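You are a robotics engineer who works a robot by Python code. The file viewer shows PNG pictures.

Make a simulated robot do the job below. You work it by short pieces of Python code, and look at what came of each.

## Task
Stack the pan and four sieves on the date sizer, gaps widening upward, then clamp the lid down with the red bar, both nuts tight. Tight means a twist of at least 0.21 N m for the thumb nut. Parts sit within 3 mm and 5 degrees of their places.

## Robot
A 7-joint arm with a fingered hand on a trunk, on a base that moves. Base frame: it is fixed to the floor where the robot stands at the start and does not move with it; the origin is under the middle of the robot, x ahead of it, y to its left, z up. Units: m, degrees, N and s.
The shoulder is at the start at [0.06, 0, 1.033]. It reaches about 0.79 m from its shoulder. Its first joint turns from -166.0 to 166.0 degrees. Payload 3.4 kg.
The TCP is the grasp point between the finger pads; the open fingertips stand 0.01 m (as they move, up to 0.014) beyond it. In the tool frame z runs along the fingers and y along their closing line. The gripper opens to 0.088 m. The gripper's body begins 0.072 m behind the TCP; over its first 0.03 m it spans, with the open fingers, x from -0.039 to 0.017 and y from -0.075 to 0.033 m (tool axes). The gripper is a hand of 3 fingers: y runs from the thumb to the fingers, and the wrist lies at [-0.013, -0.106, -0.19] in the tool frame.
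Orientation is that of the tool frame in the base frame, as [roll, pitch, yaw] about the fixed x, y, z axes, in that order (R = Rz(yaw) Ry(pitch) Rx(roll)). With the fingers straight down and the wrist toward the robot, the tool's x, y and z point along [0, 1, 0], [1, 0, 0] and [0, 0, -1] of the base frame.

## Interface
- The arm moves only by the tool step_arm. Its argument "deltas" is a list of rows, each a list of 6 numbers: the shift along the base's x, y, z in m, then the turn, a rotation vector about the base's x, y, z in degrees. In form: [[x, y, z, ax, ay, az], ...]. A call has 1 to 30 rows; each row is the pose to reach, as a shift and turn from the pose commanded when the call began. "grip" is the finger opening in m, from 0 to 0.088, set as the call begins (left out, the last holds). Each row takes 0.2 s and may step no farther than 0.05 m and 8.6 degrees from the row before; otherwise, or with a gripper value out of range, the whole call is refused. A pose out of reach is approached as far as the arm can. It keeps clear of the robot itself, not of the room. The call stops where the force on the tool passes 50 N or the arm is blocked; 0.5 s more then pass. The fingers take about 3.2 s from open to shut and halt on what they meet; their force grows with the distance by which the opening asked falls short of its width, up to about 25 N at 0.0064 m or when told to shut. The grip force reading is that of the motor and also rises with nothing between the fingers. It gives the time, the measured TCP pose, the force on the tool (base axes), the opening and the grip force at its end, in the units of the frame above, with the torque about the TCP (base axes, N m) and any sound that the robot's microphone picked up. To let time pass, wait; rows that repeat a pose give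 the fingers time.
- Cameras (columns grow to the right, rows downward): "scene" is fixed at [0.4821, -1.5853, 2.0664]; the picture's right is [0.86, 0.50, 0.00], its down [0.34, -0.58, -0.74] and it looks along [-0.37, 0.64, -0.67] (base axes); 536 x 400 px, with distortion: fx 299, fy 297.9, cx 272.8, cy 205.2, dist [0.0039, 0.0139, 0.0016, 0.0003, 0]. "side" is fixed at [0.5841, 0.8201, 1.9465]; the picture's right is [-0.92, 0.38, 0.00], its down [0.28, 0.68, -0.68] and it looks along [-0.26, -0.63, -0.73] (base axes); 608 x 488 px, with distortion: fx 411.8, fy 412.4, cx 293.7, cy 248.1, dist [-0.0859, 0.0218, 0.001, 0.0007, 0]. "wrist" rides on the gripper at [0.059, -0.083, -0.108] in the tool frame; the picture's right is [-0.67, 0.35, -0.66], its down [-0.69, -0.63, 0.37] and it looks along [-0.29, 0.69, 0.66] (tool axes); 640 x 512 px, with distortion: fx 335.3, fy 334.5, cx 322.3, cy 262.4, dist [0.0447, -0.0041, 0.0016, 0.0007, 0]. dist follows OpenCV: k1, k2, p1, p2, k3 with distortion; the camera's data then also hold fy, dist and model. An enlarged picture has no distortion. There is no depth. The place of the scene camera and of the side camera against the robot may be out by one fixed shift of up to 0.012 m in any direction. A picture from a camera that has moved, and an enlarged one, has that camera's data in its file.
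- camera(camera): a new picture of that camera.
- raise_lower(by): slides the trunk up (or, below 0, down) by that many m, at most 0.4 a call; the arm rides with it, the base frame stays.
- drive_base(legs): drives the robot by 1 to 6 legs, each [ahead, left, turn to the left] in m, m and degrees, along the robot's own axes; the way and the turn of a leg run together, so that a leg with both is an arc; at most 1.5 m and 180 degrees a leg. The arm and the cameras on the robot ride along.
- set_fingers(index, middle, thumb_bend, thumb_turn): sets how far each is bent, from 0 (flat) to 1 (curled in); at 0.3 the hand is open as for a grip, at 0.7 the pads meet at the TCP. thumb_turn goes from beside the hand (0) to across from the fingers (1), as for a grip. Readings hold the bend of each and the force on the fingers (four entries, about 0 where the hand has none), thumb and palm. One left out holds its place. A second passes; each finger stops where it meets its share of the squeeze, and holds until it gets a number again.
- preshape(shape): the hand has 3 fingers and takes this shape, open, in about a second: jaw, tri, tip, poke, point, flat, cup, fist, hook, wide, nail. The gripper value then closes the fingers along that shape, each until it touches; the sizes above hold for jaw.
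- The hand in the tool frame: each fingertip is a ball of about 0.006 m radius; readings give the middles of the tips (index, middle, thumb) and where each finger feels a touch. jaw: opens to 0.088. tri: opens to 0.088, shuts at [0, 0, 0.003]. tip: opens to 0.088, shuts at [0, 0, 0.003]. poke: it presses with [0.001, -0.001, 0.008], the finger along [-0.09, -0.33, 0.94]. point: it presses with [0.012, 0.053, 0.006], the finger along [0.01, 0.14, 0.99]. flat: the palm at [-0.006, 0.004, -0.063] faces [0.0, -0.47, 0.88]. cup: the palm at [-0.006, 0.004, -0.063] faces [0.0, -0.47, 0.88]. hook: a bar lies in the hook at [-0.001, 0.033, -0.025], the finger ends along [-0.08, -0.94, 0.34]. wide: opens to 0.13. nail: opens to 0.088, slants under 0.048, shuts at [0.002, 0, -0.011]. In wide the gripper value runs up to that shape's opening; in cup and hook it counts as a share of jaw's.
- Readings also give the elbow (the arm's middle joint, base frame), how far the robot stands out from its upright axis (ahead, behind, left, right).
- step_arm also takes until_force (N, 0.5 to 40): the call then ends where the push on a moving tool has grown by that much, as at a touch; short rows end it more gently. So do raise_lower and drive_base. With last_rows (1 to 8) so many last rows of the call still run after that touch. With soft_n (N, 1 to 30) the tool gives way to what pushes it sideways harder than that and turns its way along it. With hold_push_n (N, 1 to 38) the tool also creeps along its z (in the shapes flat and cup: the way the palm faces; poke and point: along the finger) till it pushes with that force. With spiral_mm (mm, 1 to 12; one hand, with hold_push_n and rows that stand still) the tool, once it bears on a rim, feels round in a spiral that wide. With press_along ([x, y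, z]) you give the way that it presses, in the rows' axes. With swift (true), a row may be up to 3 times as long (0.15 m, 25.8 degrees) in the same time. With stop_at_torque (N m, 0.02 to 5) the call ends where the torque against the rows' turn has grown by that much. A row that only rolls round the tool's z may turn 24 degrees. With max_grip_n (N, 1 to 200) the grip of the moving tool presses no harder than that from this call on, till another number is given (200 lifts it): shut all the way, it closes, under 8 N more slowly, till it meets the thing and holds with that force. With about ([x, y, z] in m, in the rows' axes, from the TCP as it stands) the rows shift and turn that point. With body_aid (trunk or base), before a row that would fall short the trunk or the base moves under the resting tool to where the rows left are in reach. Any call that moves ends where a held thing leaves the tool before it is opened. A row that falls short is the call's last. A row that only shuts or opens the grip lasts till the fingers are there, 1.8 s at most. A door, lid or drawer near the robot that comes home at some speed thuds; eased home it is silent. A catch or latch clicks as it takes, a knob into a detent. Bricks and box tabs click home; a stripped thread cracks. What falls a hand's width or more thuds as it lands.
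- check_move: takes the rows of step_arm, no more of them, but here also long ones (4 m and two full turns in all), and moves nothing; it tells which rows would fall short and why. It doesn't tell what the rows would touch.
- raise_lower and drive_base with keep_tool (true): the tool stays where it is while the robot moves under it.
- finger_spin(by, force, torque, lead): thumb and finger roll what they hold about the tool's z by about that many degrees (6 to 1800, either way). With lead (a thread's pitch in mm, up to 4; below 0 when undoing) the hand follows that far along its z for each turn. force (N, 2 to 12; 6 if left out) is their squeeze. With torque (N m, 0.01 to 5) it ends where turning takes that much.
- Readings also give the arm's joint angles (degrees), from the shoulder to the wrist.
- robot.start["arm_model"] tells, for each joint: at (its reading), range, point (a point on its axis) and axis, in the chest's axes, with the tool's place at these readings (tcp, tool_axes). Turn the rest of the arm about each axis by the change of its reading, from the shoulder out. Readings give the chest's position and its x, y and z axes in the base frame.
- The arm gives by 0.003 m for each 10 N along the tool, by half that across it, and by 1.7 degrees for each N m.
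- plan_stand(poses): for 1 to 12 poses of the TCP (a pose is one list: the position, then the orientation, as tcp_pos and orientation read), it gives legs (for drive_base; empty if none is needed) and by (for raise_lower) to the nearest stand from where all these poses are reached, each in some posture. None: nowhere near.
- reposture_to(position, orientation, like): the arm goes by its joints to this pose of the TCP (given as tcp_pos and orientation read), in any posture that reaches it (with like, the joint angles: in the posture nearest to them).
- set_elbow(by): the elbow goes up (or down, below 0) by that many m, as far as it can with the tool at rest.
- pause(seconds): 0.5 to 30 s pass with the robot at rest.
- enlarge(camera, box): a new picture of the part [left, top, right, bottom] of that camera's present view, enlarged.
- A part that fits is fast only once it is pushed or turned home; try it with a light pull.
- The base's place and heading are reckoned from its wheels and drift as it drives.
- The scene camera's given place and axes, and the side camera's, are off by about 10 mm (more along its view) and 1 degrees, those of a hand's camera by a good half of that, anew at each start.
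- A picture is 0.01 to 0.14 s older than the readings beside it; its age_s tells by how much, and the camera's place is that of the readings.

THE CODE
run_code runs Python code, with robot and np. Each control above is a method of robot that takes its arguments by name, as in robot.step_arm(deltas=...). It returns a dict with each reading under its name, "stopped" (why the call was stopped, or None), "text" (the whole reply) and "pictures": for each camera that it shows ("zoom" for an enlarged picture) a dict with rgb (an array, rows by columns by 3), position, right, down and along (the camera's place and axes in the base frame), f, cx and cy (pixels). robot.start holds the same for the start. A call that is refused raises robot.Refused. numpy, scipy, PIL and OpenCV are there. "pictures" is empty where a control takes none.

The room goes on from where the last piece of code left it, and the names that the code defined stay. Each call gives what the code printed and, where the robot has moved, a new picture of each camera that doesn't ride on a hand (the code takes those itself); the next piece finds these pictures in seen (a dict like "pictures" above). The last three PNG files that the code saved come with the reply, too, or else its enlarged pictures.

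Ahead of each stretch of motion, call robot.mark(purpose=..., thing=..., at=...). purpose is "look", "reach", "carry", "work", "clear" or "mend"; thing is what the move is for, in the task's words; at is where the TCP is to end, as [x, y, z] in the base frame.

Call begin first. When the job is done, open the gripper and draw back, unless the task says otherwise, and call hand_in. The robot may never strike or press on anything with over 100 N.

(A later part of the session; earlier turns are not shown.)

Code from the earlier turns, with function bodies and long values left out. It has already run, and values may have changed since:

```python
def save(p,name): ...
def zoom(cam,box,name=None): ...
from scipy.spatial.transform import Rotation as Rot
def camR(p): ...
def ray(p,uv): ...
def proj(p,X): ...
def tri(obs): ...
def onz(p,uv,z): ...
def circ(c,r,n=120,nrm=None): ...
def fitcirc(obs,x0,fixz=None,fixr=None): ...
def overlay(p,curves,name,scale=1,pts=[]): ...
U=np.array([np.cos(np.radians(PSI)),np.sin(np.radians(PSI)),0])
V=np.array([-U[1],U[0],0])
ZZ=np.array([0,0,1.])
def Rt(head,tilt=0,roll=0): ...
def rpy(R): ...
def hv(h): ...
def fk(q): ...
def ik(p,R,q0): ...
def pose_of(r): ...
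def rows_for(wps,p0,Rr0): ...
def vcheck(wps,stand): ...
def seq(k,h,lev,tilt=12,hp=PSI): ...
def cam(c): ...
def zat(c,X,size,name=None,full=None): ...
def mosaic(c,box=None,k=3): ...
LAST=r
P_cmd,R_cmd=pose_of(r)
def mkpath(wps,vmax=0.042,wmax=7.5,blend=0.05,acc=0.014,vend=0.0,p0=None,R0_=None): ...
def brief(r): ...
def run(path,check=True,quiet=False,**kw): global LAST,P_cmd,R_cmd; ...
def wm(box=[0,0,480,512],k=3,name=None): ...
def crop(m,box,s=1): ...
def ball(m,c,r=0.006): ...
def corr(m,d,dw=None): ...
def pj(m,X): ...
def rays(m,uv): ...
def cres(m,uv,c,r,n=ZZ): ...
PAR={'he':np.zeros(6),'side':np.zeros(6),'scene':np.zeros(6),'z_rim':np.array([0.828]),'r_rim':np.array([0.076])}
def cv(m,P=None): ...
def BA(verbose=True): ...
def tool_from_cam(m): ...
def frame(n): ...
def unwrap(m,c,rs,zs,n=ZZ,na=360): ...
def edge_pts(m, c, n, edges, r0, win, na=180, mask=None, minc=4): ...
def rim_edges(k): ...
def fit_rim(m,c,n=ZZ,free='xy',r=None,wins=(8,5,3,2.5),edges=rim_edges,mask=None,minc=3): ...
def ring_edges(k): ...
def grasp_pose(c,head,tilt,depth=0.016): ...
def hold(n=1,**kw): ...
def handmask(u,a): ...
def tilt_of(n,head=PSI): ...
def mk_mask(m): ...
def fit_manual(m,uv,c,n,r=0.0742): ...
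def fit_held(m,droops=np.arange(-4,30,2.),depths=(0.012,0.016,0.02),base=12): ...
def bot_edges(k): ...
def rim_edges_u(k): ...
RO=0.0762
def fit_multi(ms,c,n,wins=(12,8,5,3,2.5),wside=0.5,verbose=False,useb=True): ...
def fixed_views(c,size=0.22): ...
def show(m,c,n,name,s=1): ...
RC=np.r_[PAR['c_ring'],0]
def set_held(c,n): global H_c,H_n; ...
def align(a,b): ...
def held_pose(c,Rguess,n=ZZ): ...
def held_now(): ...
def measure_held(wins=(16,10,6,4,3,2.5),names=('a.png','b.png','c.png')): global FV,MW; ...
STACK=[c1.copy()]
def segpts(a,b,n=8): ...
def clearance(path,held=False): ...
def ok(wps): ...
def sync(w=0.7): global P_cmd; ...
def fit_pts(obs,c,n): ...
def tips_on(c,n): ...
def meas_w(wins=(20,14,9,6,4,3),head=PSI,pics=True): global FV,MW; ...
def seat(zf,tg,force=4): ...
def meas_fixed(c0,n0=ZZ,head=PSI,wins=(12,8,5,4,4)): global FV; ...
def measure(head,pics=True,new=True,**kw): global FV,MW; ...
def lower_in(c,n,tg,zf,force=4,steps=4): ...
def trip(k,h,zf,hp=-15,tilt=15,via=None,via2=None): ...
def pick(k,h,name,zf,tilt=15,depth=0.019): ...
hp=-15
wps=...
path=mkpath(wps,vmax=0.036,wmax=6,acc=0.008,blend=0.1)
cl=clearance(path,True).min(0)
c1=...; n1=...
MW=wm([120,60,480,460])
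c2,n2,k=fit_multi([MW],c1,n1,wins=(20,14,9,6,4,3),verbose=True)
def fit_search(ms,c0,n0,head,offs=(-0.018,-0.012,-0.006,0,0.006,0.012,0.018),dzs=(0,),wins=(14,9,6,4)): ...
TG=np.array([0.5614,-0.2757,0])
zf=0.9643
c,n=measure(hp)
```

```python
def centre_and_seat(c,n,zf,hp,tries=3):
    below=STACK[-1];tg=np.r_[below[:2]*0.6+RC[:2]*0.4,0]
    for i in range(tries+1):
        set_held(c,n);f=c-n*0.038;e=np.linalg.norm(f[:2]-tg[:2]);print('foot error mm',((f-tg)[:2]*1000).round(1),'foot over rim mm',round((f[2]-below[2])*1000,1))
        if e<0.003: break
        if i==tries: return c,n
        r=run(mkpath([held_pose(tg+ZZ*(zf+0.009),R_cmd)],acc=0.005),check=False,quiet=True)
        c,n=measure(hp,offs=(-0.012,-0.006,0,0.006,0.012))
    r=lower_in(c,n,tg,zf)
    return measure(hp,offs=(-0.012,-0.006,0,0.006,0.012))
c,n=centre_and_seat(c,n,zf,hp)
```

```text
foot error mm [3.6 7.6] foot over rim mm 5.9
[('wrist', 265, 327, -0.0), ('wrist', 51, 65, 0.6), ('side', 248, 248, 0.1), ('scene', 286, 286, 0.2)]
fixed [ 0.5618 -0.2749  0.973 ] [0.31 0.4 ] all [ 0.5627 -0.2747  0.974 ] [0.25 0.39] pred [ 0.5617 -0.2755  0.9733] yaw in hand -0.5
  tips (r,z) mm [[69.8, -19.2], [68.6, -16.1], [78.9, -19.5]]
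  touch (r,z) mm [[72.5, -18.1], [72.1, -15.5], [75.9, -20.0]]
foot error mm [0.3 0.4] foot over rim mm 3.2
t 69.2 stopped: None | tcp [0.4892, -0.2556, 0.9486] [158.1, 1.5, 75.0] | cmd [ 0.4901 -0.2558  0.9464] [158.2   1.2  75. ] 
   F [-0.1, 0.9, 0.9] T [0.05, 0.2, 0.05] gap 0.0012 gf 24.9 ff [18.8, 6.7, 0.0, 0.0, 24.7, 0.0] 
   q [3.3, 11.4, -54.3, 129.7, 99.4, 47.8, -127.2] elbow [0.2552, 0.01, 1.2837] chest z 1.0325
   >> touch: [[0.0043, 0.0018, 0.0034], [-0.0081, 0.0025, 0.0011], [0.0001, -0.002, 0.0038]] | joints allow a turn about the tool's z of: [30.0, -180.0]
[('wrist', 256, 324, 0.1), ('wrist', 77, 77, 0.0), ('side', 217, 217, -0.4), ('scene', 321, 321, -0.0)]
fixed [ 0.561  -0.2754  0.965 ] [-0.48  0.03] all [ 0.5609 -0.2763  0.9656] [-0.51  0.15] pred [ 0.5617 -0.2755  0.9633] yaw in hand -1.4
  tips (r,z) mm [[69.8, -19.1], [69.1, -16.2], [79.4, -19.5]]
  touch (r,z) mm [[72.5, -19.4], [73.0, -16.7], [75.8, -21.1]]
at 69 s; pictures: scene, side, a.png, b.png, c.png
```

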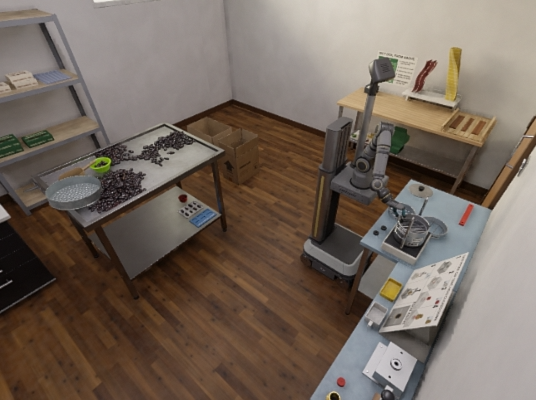

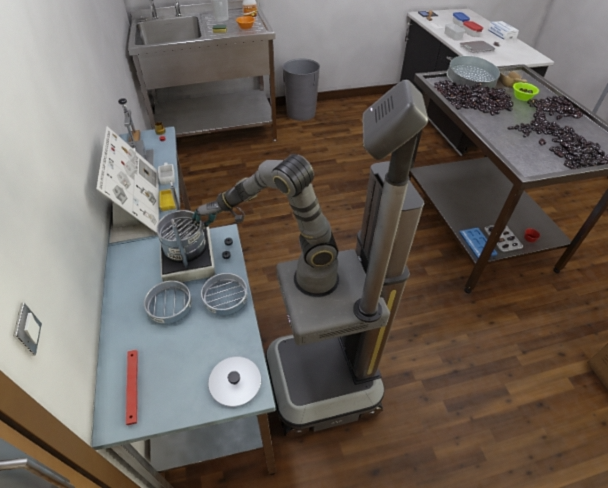

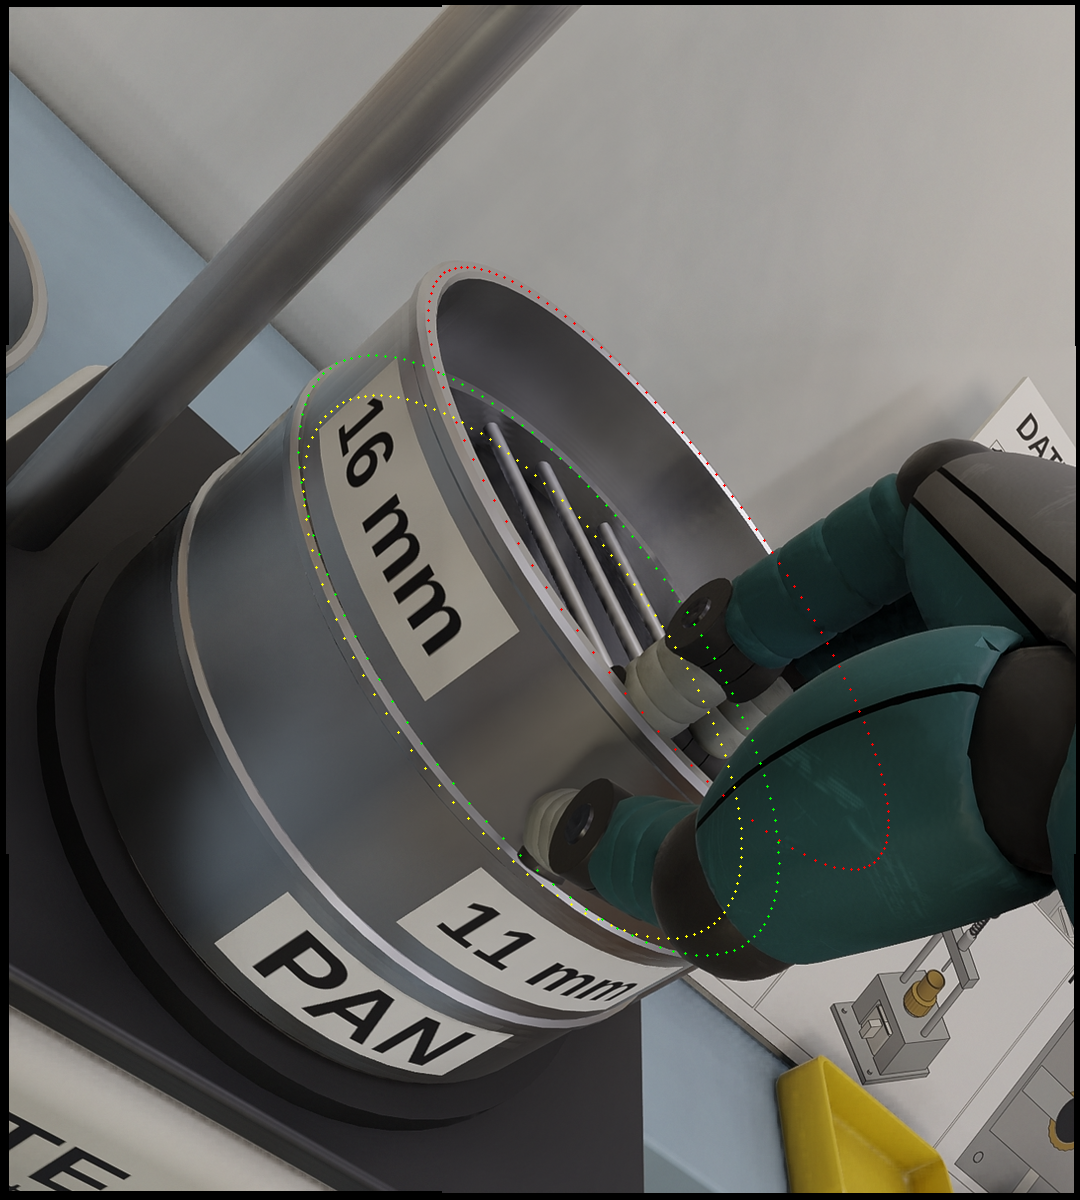

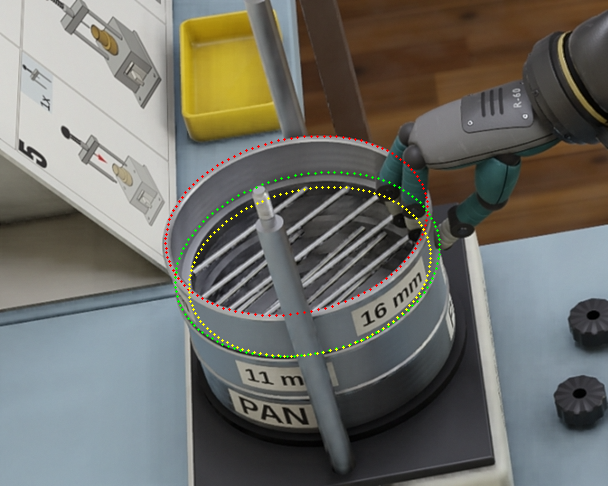

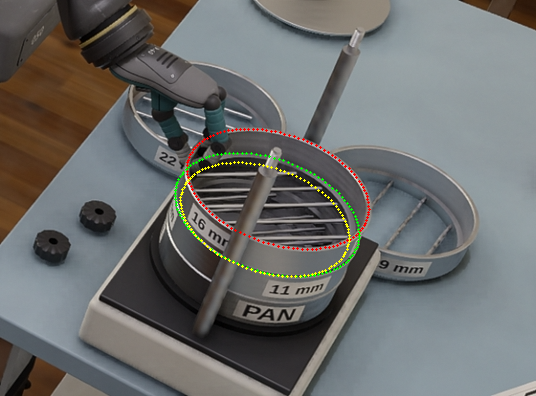

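```python
robot.mark(purpose='clear',thing='16 mm sieve',at=list(map(float,P_cmd+ZZ*0.05)))
r=hold(1,grip=0.024)
c,n=meas_fixed(TG+ZZ*zf);STACK.append(c.copy())
for h in (35,50,65,-60,-75,-90):
    g,Rg=grasp_pose(PAR['c_s22'],h,15,0.019)
    for hp in ((10,-15) if h>0 else (-30,)):
        if h>0: via=[(np.array([0.455,-0.19,0.99]),Rt(h-25,17))]
        else: via=[(np.array([0.47,-0.15,1.01]),Rt(h+20,17))]
        go=[(P_cmd+ZZ*0.04,R_cmd)]+via+[(g+ZZ*0.06,Rg),(g,Rg)]
        back=[(g+ZZ*0.06,Rg),(g+ZZ*0.30,Rt((2*h+hp)/3,24)),(RC+ZZ*1.125-hv(hp)*0.074,Rt(hp,24)),(RC+ZZ*0.98-hv(hp)*0.074,Rt(hp,24))]
        print(h,hp,clearance(mkpath(go,blend=[0.015,0.08,0.03]))[:,0].min().round(3),ok(go+back)[:130])
```

```text
t 70.3 stopped: None | tcp [0.4896, -0.2575, 0.9475] [158.1, 1.5, 74.9] | cmd [ 0.4901 -0.2558  0.9464] [158.2   1.2  75. ] 
   F [-0.2, 0.6, 0.0] T [0.01, 0.0, 0.0] gap 0.0228 gf 0.1 ff [0.0, 0.0, 0.0, 0.1, 0.1, 0.0] 
   q [3.5, 11.8, -54.2, 129.7, 99.7, 48.1, -127.5] elbow [0.2577, 0.0103, 1.2861] chest z 1.0324
   >> mean force: [0.32, 0.28, 1.06] | joints allow a turn about the tool's z of: [30.0, -180.0]
[('side', 290, 290, -0.0), ('scene', 336, 336, -0.0)]
rim [ 0.5613 -0.2755  0.9643] tilt [0.09 0.02] off ring mm [0.2 0.8]
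35 10 0.065 every row is in reach
35 -15 0.065 every row is in reach
50 10 0.064 every row is in reach
50 -15 0.064 every row is in reach
65 10 0.063 every row is in reach
65 -15 0.063 every row is in reach
-60 -30 0.056 would fall short: row 2, 3, 4, 5, 6, 7 (row 2: joint 4 at its end (1 is at the shoulder); short by 0.013 m and 3.0 degrees; anothe
-75 -30 0.059 would fall short: row 3, 4, 5, 6 (row 3: joint 4 at its end (1 is at the shoulder); short by 0.218 m and 20.0 degrees; another pos
-90 -30 0.062 every row is in reach
at 70 s; pictures: scene, side, b.png, c.png
```

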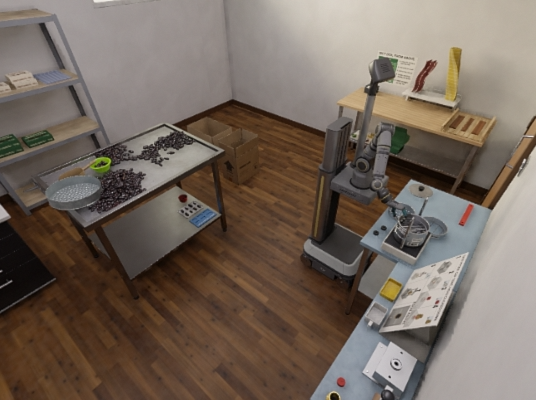

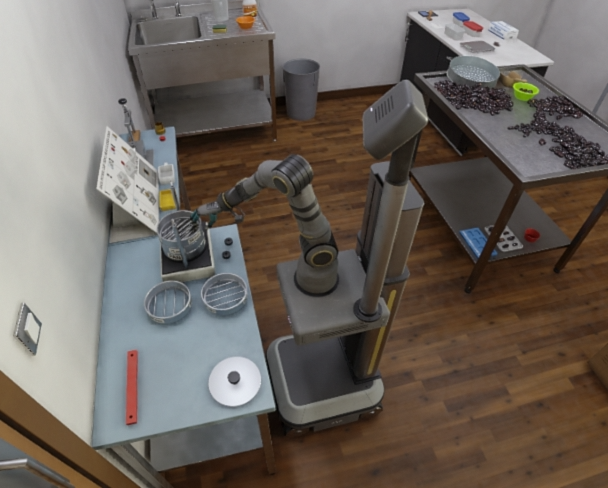

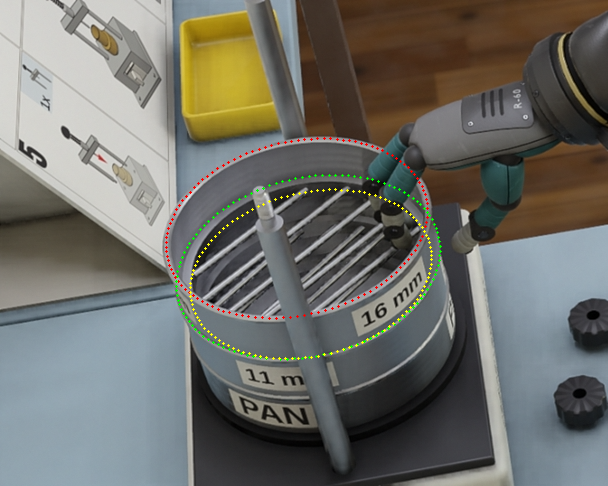

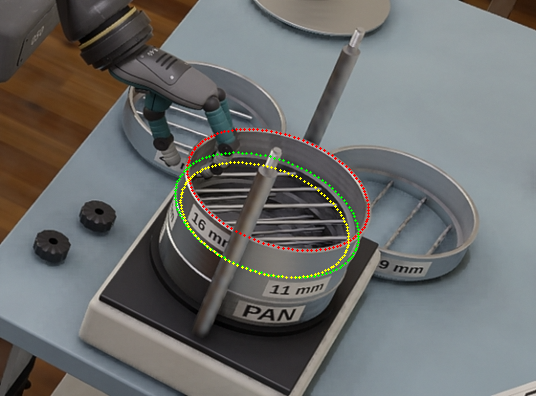

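```python
h22=50;g,Rg=grasp_pose(PAR['c_s22'],h22,15,0.019)
robot.mark(purpose='reach',thing='22 mm sieve',at=list(map(float,g)))
r=run(mkpath([(P_cmd+ZZ*0.045,R_cmd),(np.array([0.448,-0.185,1.0]),Rt(25,17)),(g+ZZ*0.06,Rg)],blend=[0.012,0.06]))
assert not r['stopped']
M8=wm(name='d.png');M8['id']=8
c,n,uv,e=fit_rim(cv(M8),np.r_[PAR['c_s22'],0.838],free='xyz',wins=(14,10,6,4,3),mask=handmask);print(c,PAR['c_s22'],len(uv))
assert np.linalg.norm(c[:2]-PAR['c_s22'])<0.005
sync()
zf=0.9963
c,n=pick('s22',h22,'22 mm sieve',zf)
```

```text
t 73.4 stopped: None | tcp [0.4342, -0.102, 0.8832] [165.2, 0.0, 140.1] | cmd [ 0.4341 -0.1005  0.8821] [165.   0. 140.] 
   F [-0.7, -0.1, 0.0] T [0.0, 0.01, 0.01] gap 0.0244 gf 0.2 ff [0.1, 0.1, 0.1, 0.0, 0.0, 0.0] 
   q [7.3, 24.5, -47.8, 127.2, 63.3, 82.8, -152.8] elbow [0.3109, -0.0088, 1.2578] chest z 1.032
   >> joints allow a turn about the tool's z of: [40.0, -150.0]
[ 0.4839 -0.0437  0.8383] [ 0.4834 -0.0449] 111
t 74.7 stopped: None | tcp [0.4341, -0.1006, 0.8237] [165.2, 0.0, 140.1] | cmd [ 0.4341 -0.1005  0.8221] [165.  -0. 140.] 
   F [1.0, 0.5, 0.6] T [-0.03, 0.0, 0.01] gap 0.0244 gf 0.1 ff [0.0, 0.1, 0.1, 0.0, 0.1, 0.0] 
   q [13.0, 36.5, -41.0, 126.4, 70.9, 81.1, -162.8] elbow [0.3491, -0.033, 1.2259] chest z 1.032
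   >> joints allow a turn about the tool's z of: [50.0, -150.0]
t 76.3 stopped: None | tcp [0.434, -0.1003, 0.8238] [165.3, 0.0, 140.1] | cmd [ 0.4341 -0.1005  0.8221] [165.  -0. 140.] 
   F [0.0, -0.9, -1.0] T [-0.01, 0.02, -0.03] gap 0.0001 gf 18.1 ff [9.0, 4.7, 0.0, 0.0, 13.8, 0.1] 
   q [13.0, 36.4, -41.0, 126.5, 70.9, 81.0, -162.8] elbow [0.3491, -0.033, 1.2259] chest z 1.032
   >> mean force: [0.09, 0.01, 0.17] | touch: [[0.0063, 0.0019, 0.0027], [-0.0098, 0.0006, 0.0029], [0.0005, -0.0033, 0.0026]] | joints allow a turn about the tool's z of: [50.0, -150.0]
Traceback (most recent call last):
  File "code53", line 11, in <module>
    c,n=pick('s22',h22,'22 mm sieve',zf)
        ~~~~^^^^^^^^^^^^^^^^^^^^^^^^^^^^
  File "code47", line 8, in pick
    assert r['finger forces'][4]>15
           ^^^^^^^^^^^^^^^^^^^^^^^^
AssertionError
at 76 s; pictures: scene, side, d.png
```

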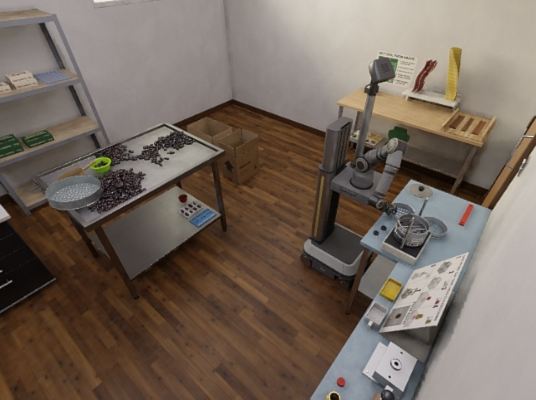

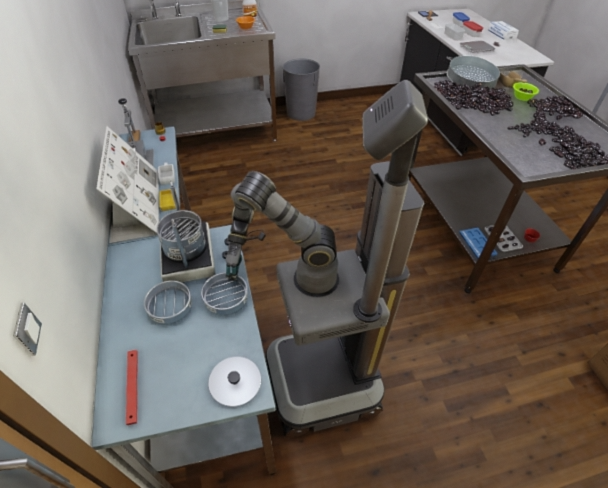

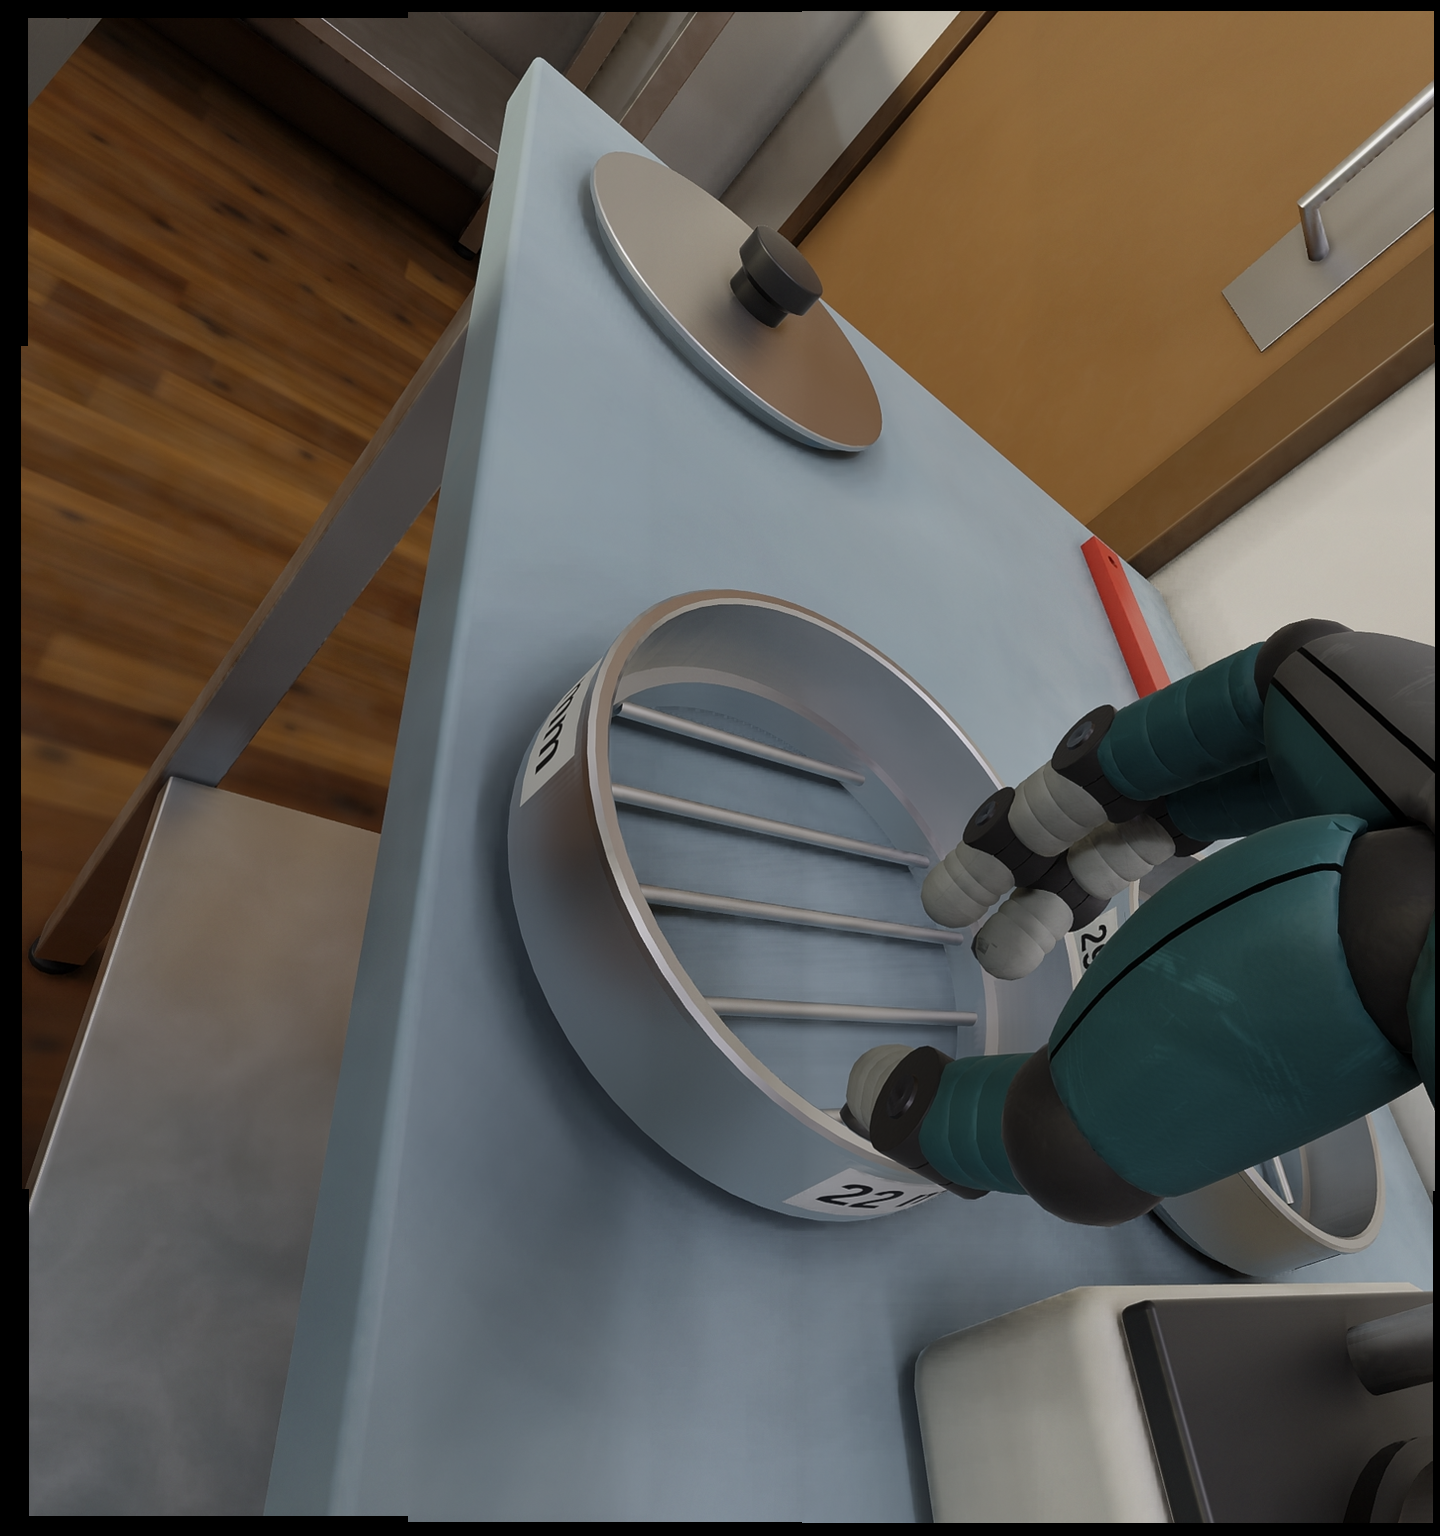

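```python
r=hold(2,grip=0.0)
set_held(np.r_[PAR['c_s22'],0.838],ZZ)
c,n=measure(h22,pics=False,offs=(-0.006,0,0.006));print(r['fingertips'])
```

```text
t 77.3 stopped: None | tcp [0.434, -0.1004, 0.8235] [165.3, 0.0, 140.1] | cmd [ 0.4341 -0.1005  0.8221] [165.  -0. 140.] 
   F [0.0, 0.7, 0.7] T [0.04, 0.06, -0.01] gap 0.0001 gf 23.3 ff [13.6, 9.2, 0.1, 0.1, 21.6, 0.0] 
   q [13.0, 36.4, -41.0, 126.5, 70.9, 81.0, -162.8] elbow [0.3491, -0.033, 1.2259] chest z 1.032
   >> mean force: [0.09, -0.01, -0.06] | touch: [[0.0046, 0.0024, 0.0024], [-0.0057, 0.0011, 0.0011], [0.0006, -0.0026, 0.0029]] | joints allow a turn about the tool's z of: [50.0, -150.0]
[('wrist', 172, 251, -0.0), ('wrist', 33, 48, -0.2), ('side', 321, 321, -0.0), ('scene', 231, 231, 0.3)]
fixed [ 0.4819 -0.0468  0.8381] [ 0.13 -0.06] all [ 0.482  -0.0463  0.8388] [-0.57  0.27] pred [ 0.4834 -0.0449  0.838 ] yaw in hand -1.5
  tips (r,z) mm [[68.6, -16.7], [68.5, -16.3], [78.6, -18.0]]
  touch (r,z) mm [[70.6, -16.6], [71.8, -15.7], [75.0, -18.3]]
[[0.0048, 0.0043, 0.003], [-0.0051, 0.0041, 0.0025], [0.0005, -0.006, 0.0017]]
at 77 s; pictures: scene, side, 536_zoom.png, 538_zoom.png, 540_zoom.png
```

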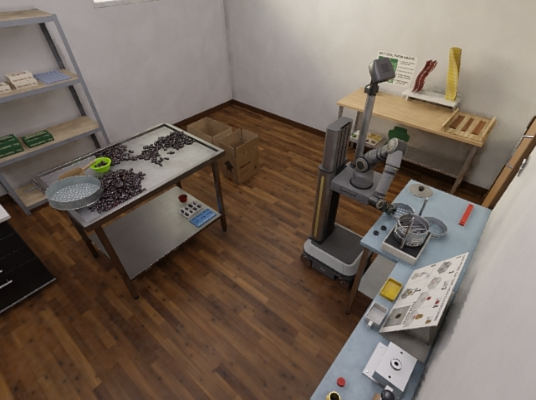

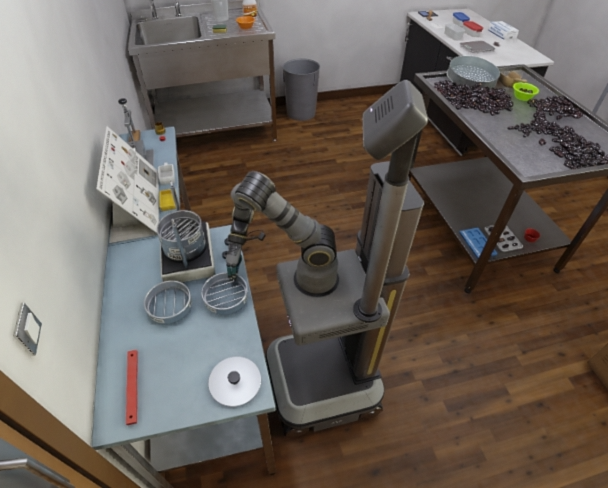

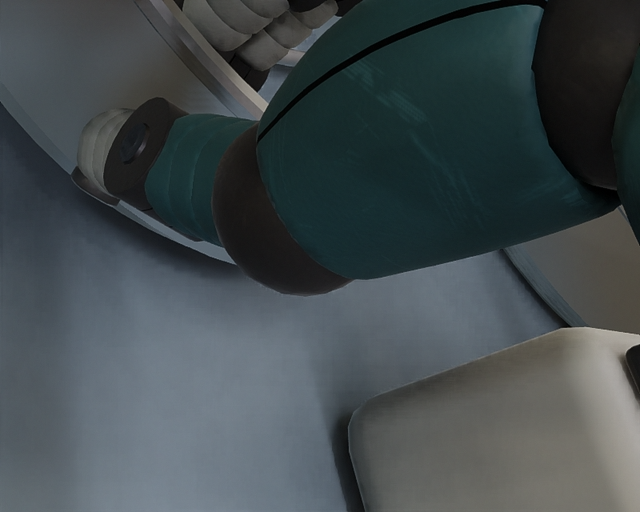

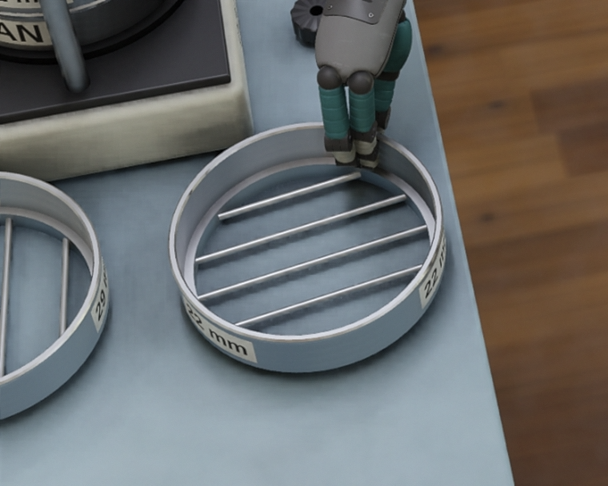

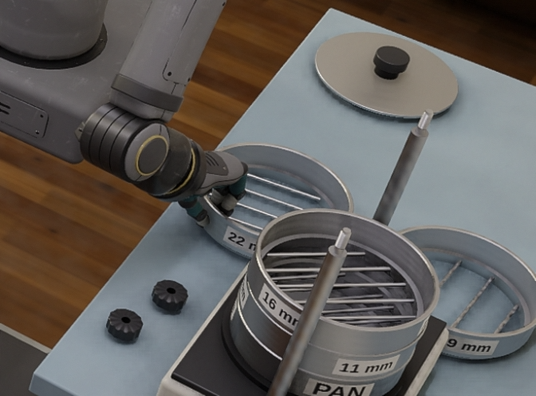

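```python
def lift(h,name,zf):
    robot.mark(purpose='carry',thing=name,at=[0.49,-0.257,zf-0.012])
    r=run(mkpath([(P_cmd+ZZ*0.065,R_cmd)],acc=0.008))
    piv=P_cmd;Rd=Rot.from_rotvec(hv(h+90)*np.radians(9)).as_matrix();c0,n0=held_now();set_held(piv+Rd@(c0-piv),Rd@n0)
    return measure(h,dzs=(-0.008,0,0.008))
set_held(c,n)
c,n=lift(h22,'22 mm sieve',zf);print(LAST['fingertips'])
```

```text
t 78.9 stopped: None | tcp [0.4339, -0.0999, 0.8879] [165.5, 0.0, 140.2] | cmd [ 0.4341 -0.1005  0.8871] [165.  -0. 140.] 
   F [-0.6, -0.3, -3.0] T [-0.14, 0.14, 0.01] gap 0.0001 gf 25.3 ff [17.6, 9.9, 0.0, 0.1, 25.8, 0.0] 
   q [6.4, 22.6, -48.3, 127.8, 62.3, 82.1, -151.5] elbow [0.3045, -0.0047, 1.2625] chest z 1.032
   >> touch: [[0.0044, 0.0021, 0.002], [-0.0099, 0.0011, 0.0017], [-0.0001, -0.0026, 0.0032]] | joints allow a turn about the tool's z of: [40.0, -150.0]
[('wrist', 243, 304, -0.0), ('wrist', 17, 42, 0.7), ('side', 244, 244, -0.1), ('scene', 277, 277, 0.3)]
fixed [ 0.4842 -0.0447  0.8917] [8.93 0.36] all [ 0.4853 -0.0451  0.8923] [8.57 0.12] pred [ 0.4831 -0.0453  0.892 ] yaw in hand -2.8
  tips (r,z) mm [[68.6, -17.4], [69.1, -17.3], [78.6, -20.1]]
  touch (r,z) mm [[71.4, -17.1], [72.2, -17.3], [74.9, -20.1]]
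[[0.0049, 0.0047, 0.0034], [-0.009, 0.0039, 0.0029], [0.0005, -0.006, 0.0017]]
at 79 s; pictures: scene, side, a.png, b.png, c.png
```

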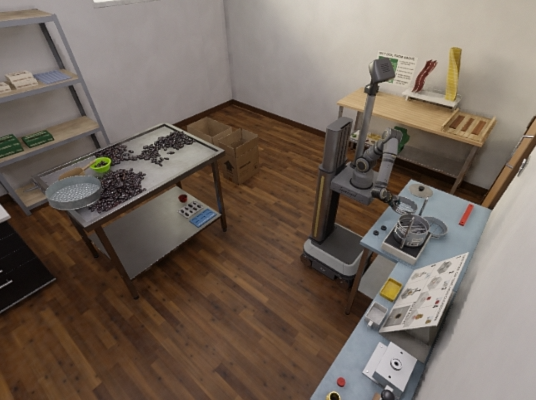

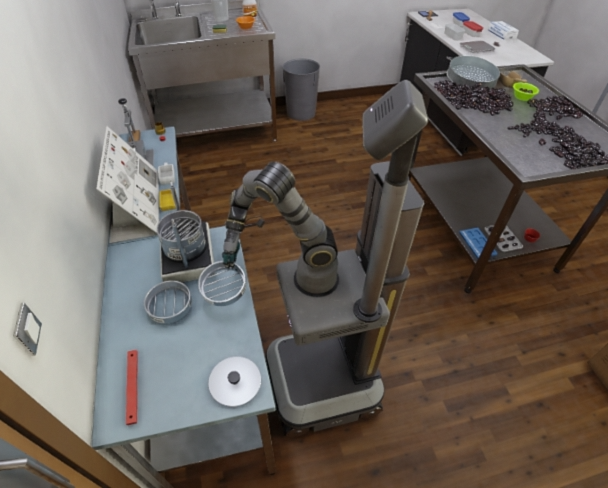

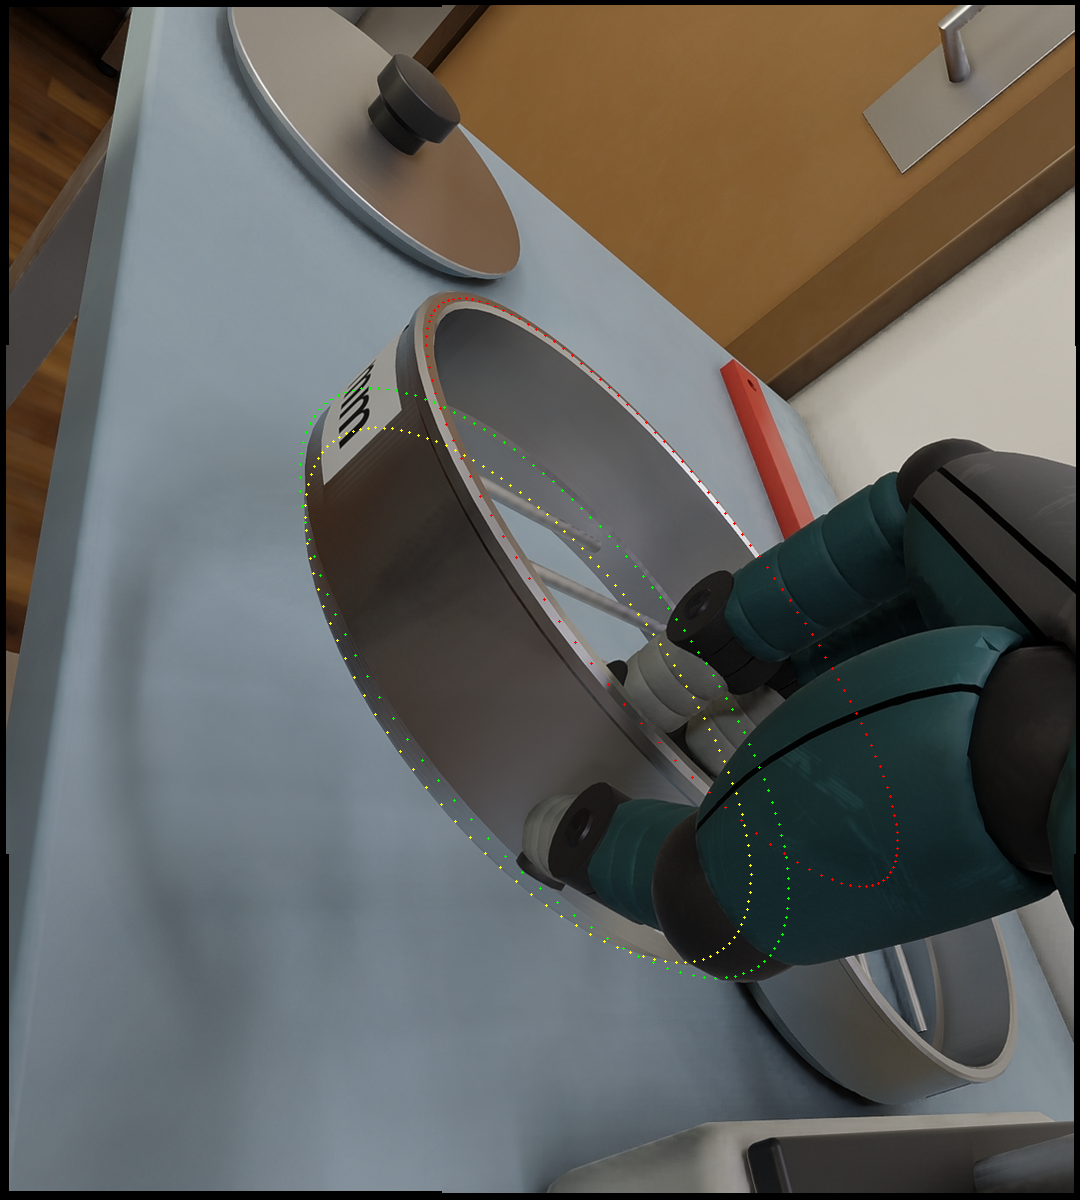

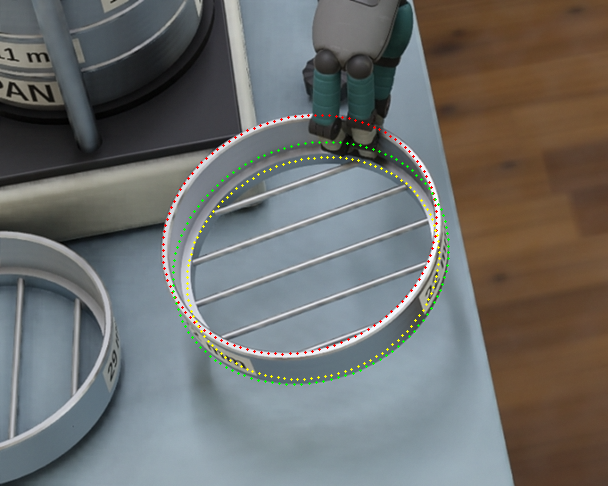

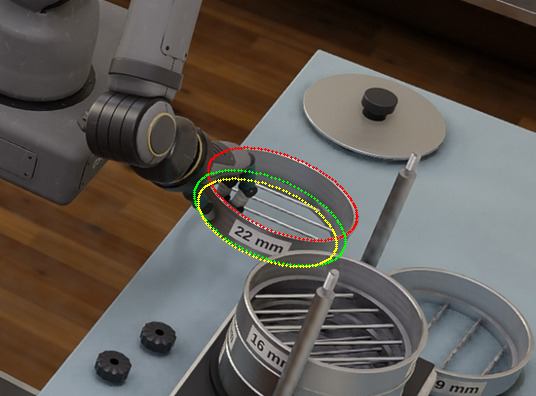

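```python
set_held(c,n);hp=-5
wps=[held_pose([0.468,-0.10,1.025],Rt(38,24)),held_pose(RC+ZZ*1.025-U*0.128+V*0.012,Rt(8,24)),held_pose(RC+ZZ*1.018-U*0.06,Rt(hp,24))]
path=mkpath(wps,vmax=0.032,wmax=5.5,acc=0.007,blend=[0.06,0.05]);cl=clearance(path,True).min(0);print(cl,len(path));assert cl.min()>0.02
for p,R in path:
    cc=p+R@H_c;d=np.linalg.norm(cc[:2]-RC[:2])-2*RO;dz=circ(cc-R@H_n*0.038,0.071,nrm=R@H_n)[:,2].min()-0.9643
    assert d>0.025 or dz>0.012,(d,dz)
print(ok(wps+[held_pose(RC+ZZ*zf,Rt(hp,24))]))
r=run(path)
c,n=measure(hp)
```

```text
[0.1211 0.0292] 16
every row is in reach
t 82.7 stopped: None | tcp [0.4281, -0.2569, 1.0022] [156.3, -0.4, 85.0] | cmd [ 0.4289 -0.2572  1.0017] [156.2  -0.2  85. ] 
   F [0.7, -0.7, -1.8] T [0.05, 0.18, 0.01] gap 0.0001 gf 24.5 ff [17.1, 10.7, 0.0, 0.0, 26.5, 0.0] 
   q [8.8, 4.6, -62.1, 124.4, 76.5, 64.1, -118.5] elbow [0.2182, 0.0099, 1.2929] chest z 1.0318
   >> touch: [[0.0059, 0.0018, 0.0016], [-0.0111, 0.0008, 0.0021], [-0.0004, -0.0034, 0.0031]] | joints allow a turn about the tool's z of: [50.0, -90.0]
[('wrist', 244, 311, -0.1), ('wrist', 44, 65, 0.4), ('side', 314, 314, -0.0), ('scene', 321, 321, 0.1)]
fixed [ 0.5014 -0.2694  1.0175] [-0.05  0.29] all [ 0.5016 -0.2694  1.0178] [0.14 0.24] pred [ 0.5019 -0.2667  1.018 ] yaw in hand -4.5
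  tips (r,z) mm [[69.2, -18.0], [69.5, -17.7], [79.0, -20.8]]
  touch (r,z) mm [[72.7, -17.5], [72.5, -18.6], [76.0, -21.1]]
at 83 s; pictures: scene, side, a.png, b.png, c.png
```

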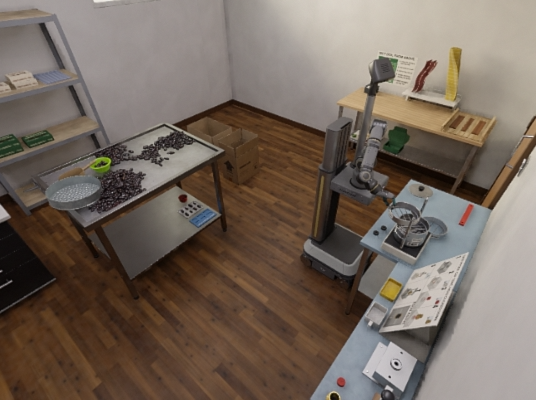

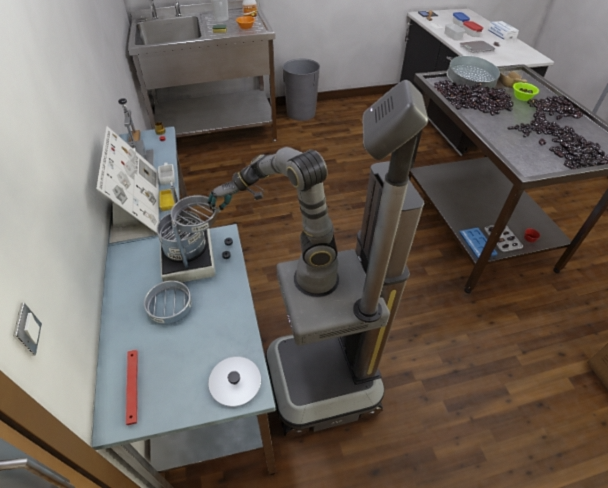

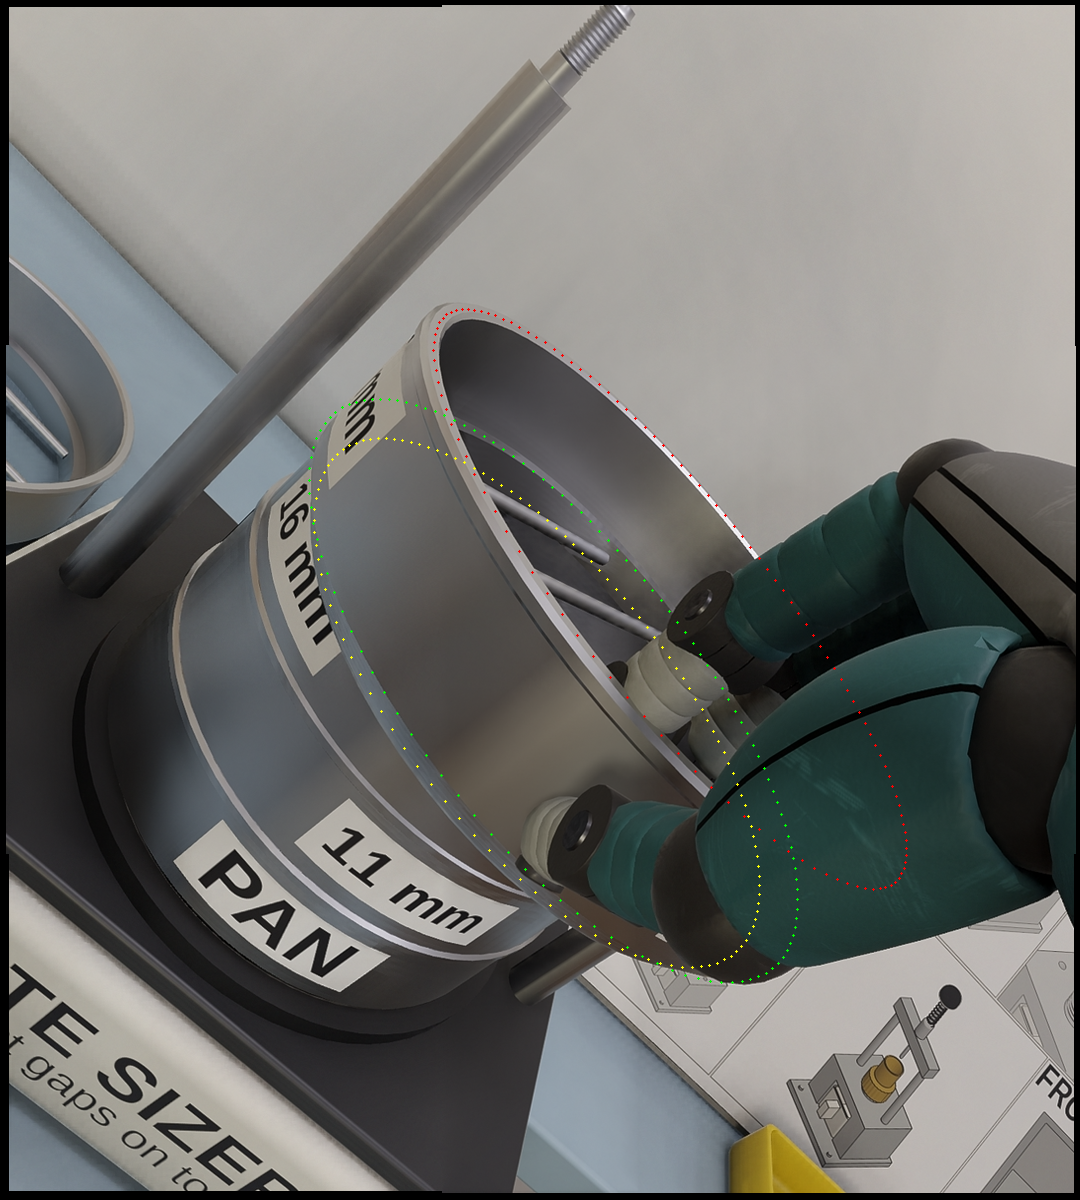

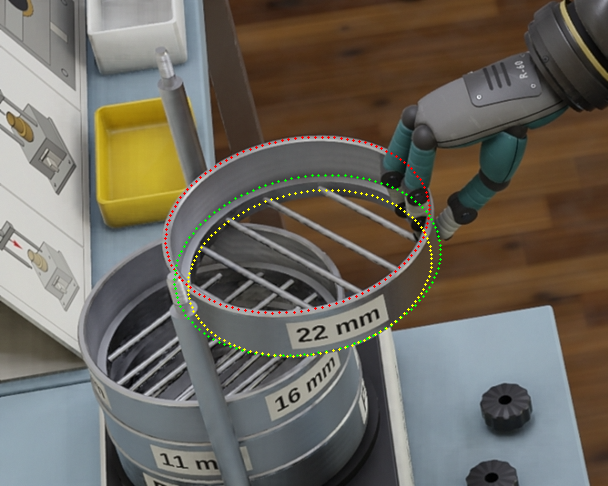

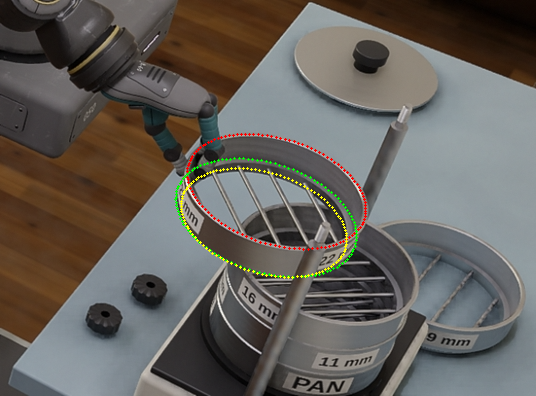

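```python
M9=wm([120,20,480,460]);M9['id']=9
set_held(c,n);TG=np.array([0.5612,-0.2758,0])
r=run(mkpath([held_pose(TG+ZZ*(zf+0.016)-U*0.005,R_cmd),held_pose(TG+ZZ*(zf+0.0095),R_cmd)],acc=0.006,blend=0.01))
c,n=measure(hp,offs=(-0.012,-0.006,0,0.006,0.012))
c,n=centre_and_seat(c,n,zf,hp)
```

```text
t 84.5 stopped: None | tcp [0.4887, -0.2647, 0.9899] [156.4, -0.4, 85.0] | cmd [ 0.4886 -0.2635  0.9899] [156.2  -0.5  85. ] 
   F [0.6, 0.2, -2.8] T [0.04, 0.18, 0.02] gap 0.0001 gf 25.2 ff [17.0, 11.5, 0.0, 0.0, 27.1, 0.1] 
   q [7.8, 14.1, -56.0, 119.7, 87.1, 62.5, -118.3] elbow [0.2628, 0.0009, 1.2794] chest z 1.0318
   >> touch: [[0.0055, 0.0022, 0.0021], [-0.0106, 0.0003, 0.0012], [0.0007, -0.0033, 0.0025]] | joints allow a turn about the tool's z of: [50.0, -90.0]
[('wrist', 239, 299, -0.0), ('wrist', 55, 71, 0.2), ('side', 189, 189, -0.4), ('scene', 319, 319, 0.1)]
fixed [ 0.5599 -0.2776  1.0047] [0.2  0.81] all [ 0.5603 -0.2784  1.0054] [0.26 0.83] pred [ 0.5612 -0.2758  1.0058] yaw in hand -6.6
  tips (r,z) mm [[69.5, -17.8], [71.0, -17.6], [78.5, -20.3]]
  touch (r,z) mm [[72.3, -17.6], [73.1, -17.9], [76.4, -20.3]]
foot error mm [-1.3 -2.7] foot over rim mm 2.8
[('wrist', 245, 291, -0.0), ('wrist', 59, 70, 0.2), ('side', 264, 264, -0.1), ('scene', 283, 283, 0.0)]
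fixed [ 0.5609 -0.2756  1.0059] [-0.57  0.17] all [ 0.5614 -0.2751  1.0069] [-0.75 -0.08] pred [ 0.5612 -0.2758  1.0053] yaw in hand -5.7
  tips (r,z) mm [[70.8, -17.0], [72.3, -16.7], [79.8, -19.4]]
  touch (r,z) mm [[73.6, -16.9], [75.1, -16.4], [77.0, -20.8]]
foot error mm [0.4 0.4] foot over rim mm 4.1
t 86.4 stopped: None | tcp [0.4889, -0.2598, 0.981] [156.5, -1.5, 85.0] | cmd [ 0.4897 -0.2615  0.9797] [156.6  -1.4  85. ] 
   F [0.6, -0.4, 0.3] T [-0.03, 0.19, 0.0] gap 0.0001 gf 24.9 ff [16.6, 10.7, 0.1, 0.0, 26.8, 0.1] 
   q [8.6, 15.8, -55.2, 120.1, 88.7, 63.5, -118.9] elbow [0.2717, -0.0015, 1.2771] chest z 1.0318
   >> touch: [[0.0053, 0.0018, 0.0025], [-0.0089, 0.0001, 0.0006], [-0.0002, -0.0038, 0.0035]] | joints allow a turn about the tool's z of: [360.0, -90.0]
[('wrist', 242, 303, 0.0), ('wrist', 50, 66, 0.4), ('side', 285, 285, 0.0), ('scene', 312, 312, 0.0)]
fixed [ 0.5615 -0.2743  0.9963] [0.02 0.09] all [ 0.5616 -0.2749  0.9958] [0.26 0.13] pred [ 0.5612 -0.2758  0.9953] yaw in hand -5.2
  tips (r,z) mm [[68.9, -18.0], [69.4, -18.9], [78.6, -21.5]]
  touch (r,z) mm [[72.0, -18.4], [73.3, -17.7], [76.0, -21.7]]
at 86 s; pictures: scene, side, a.png, b.png, c.png
```

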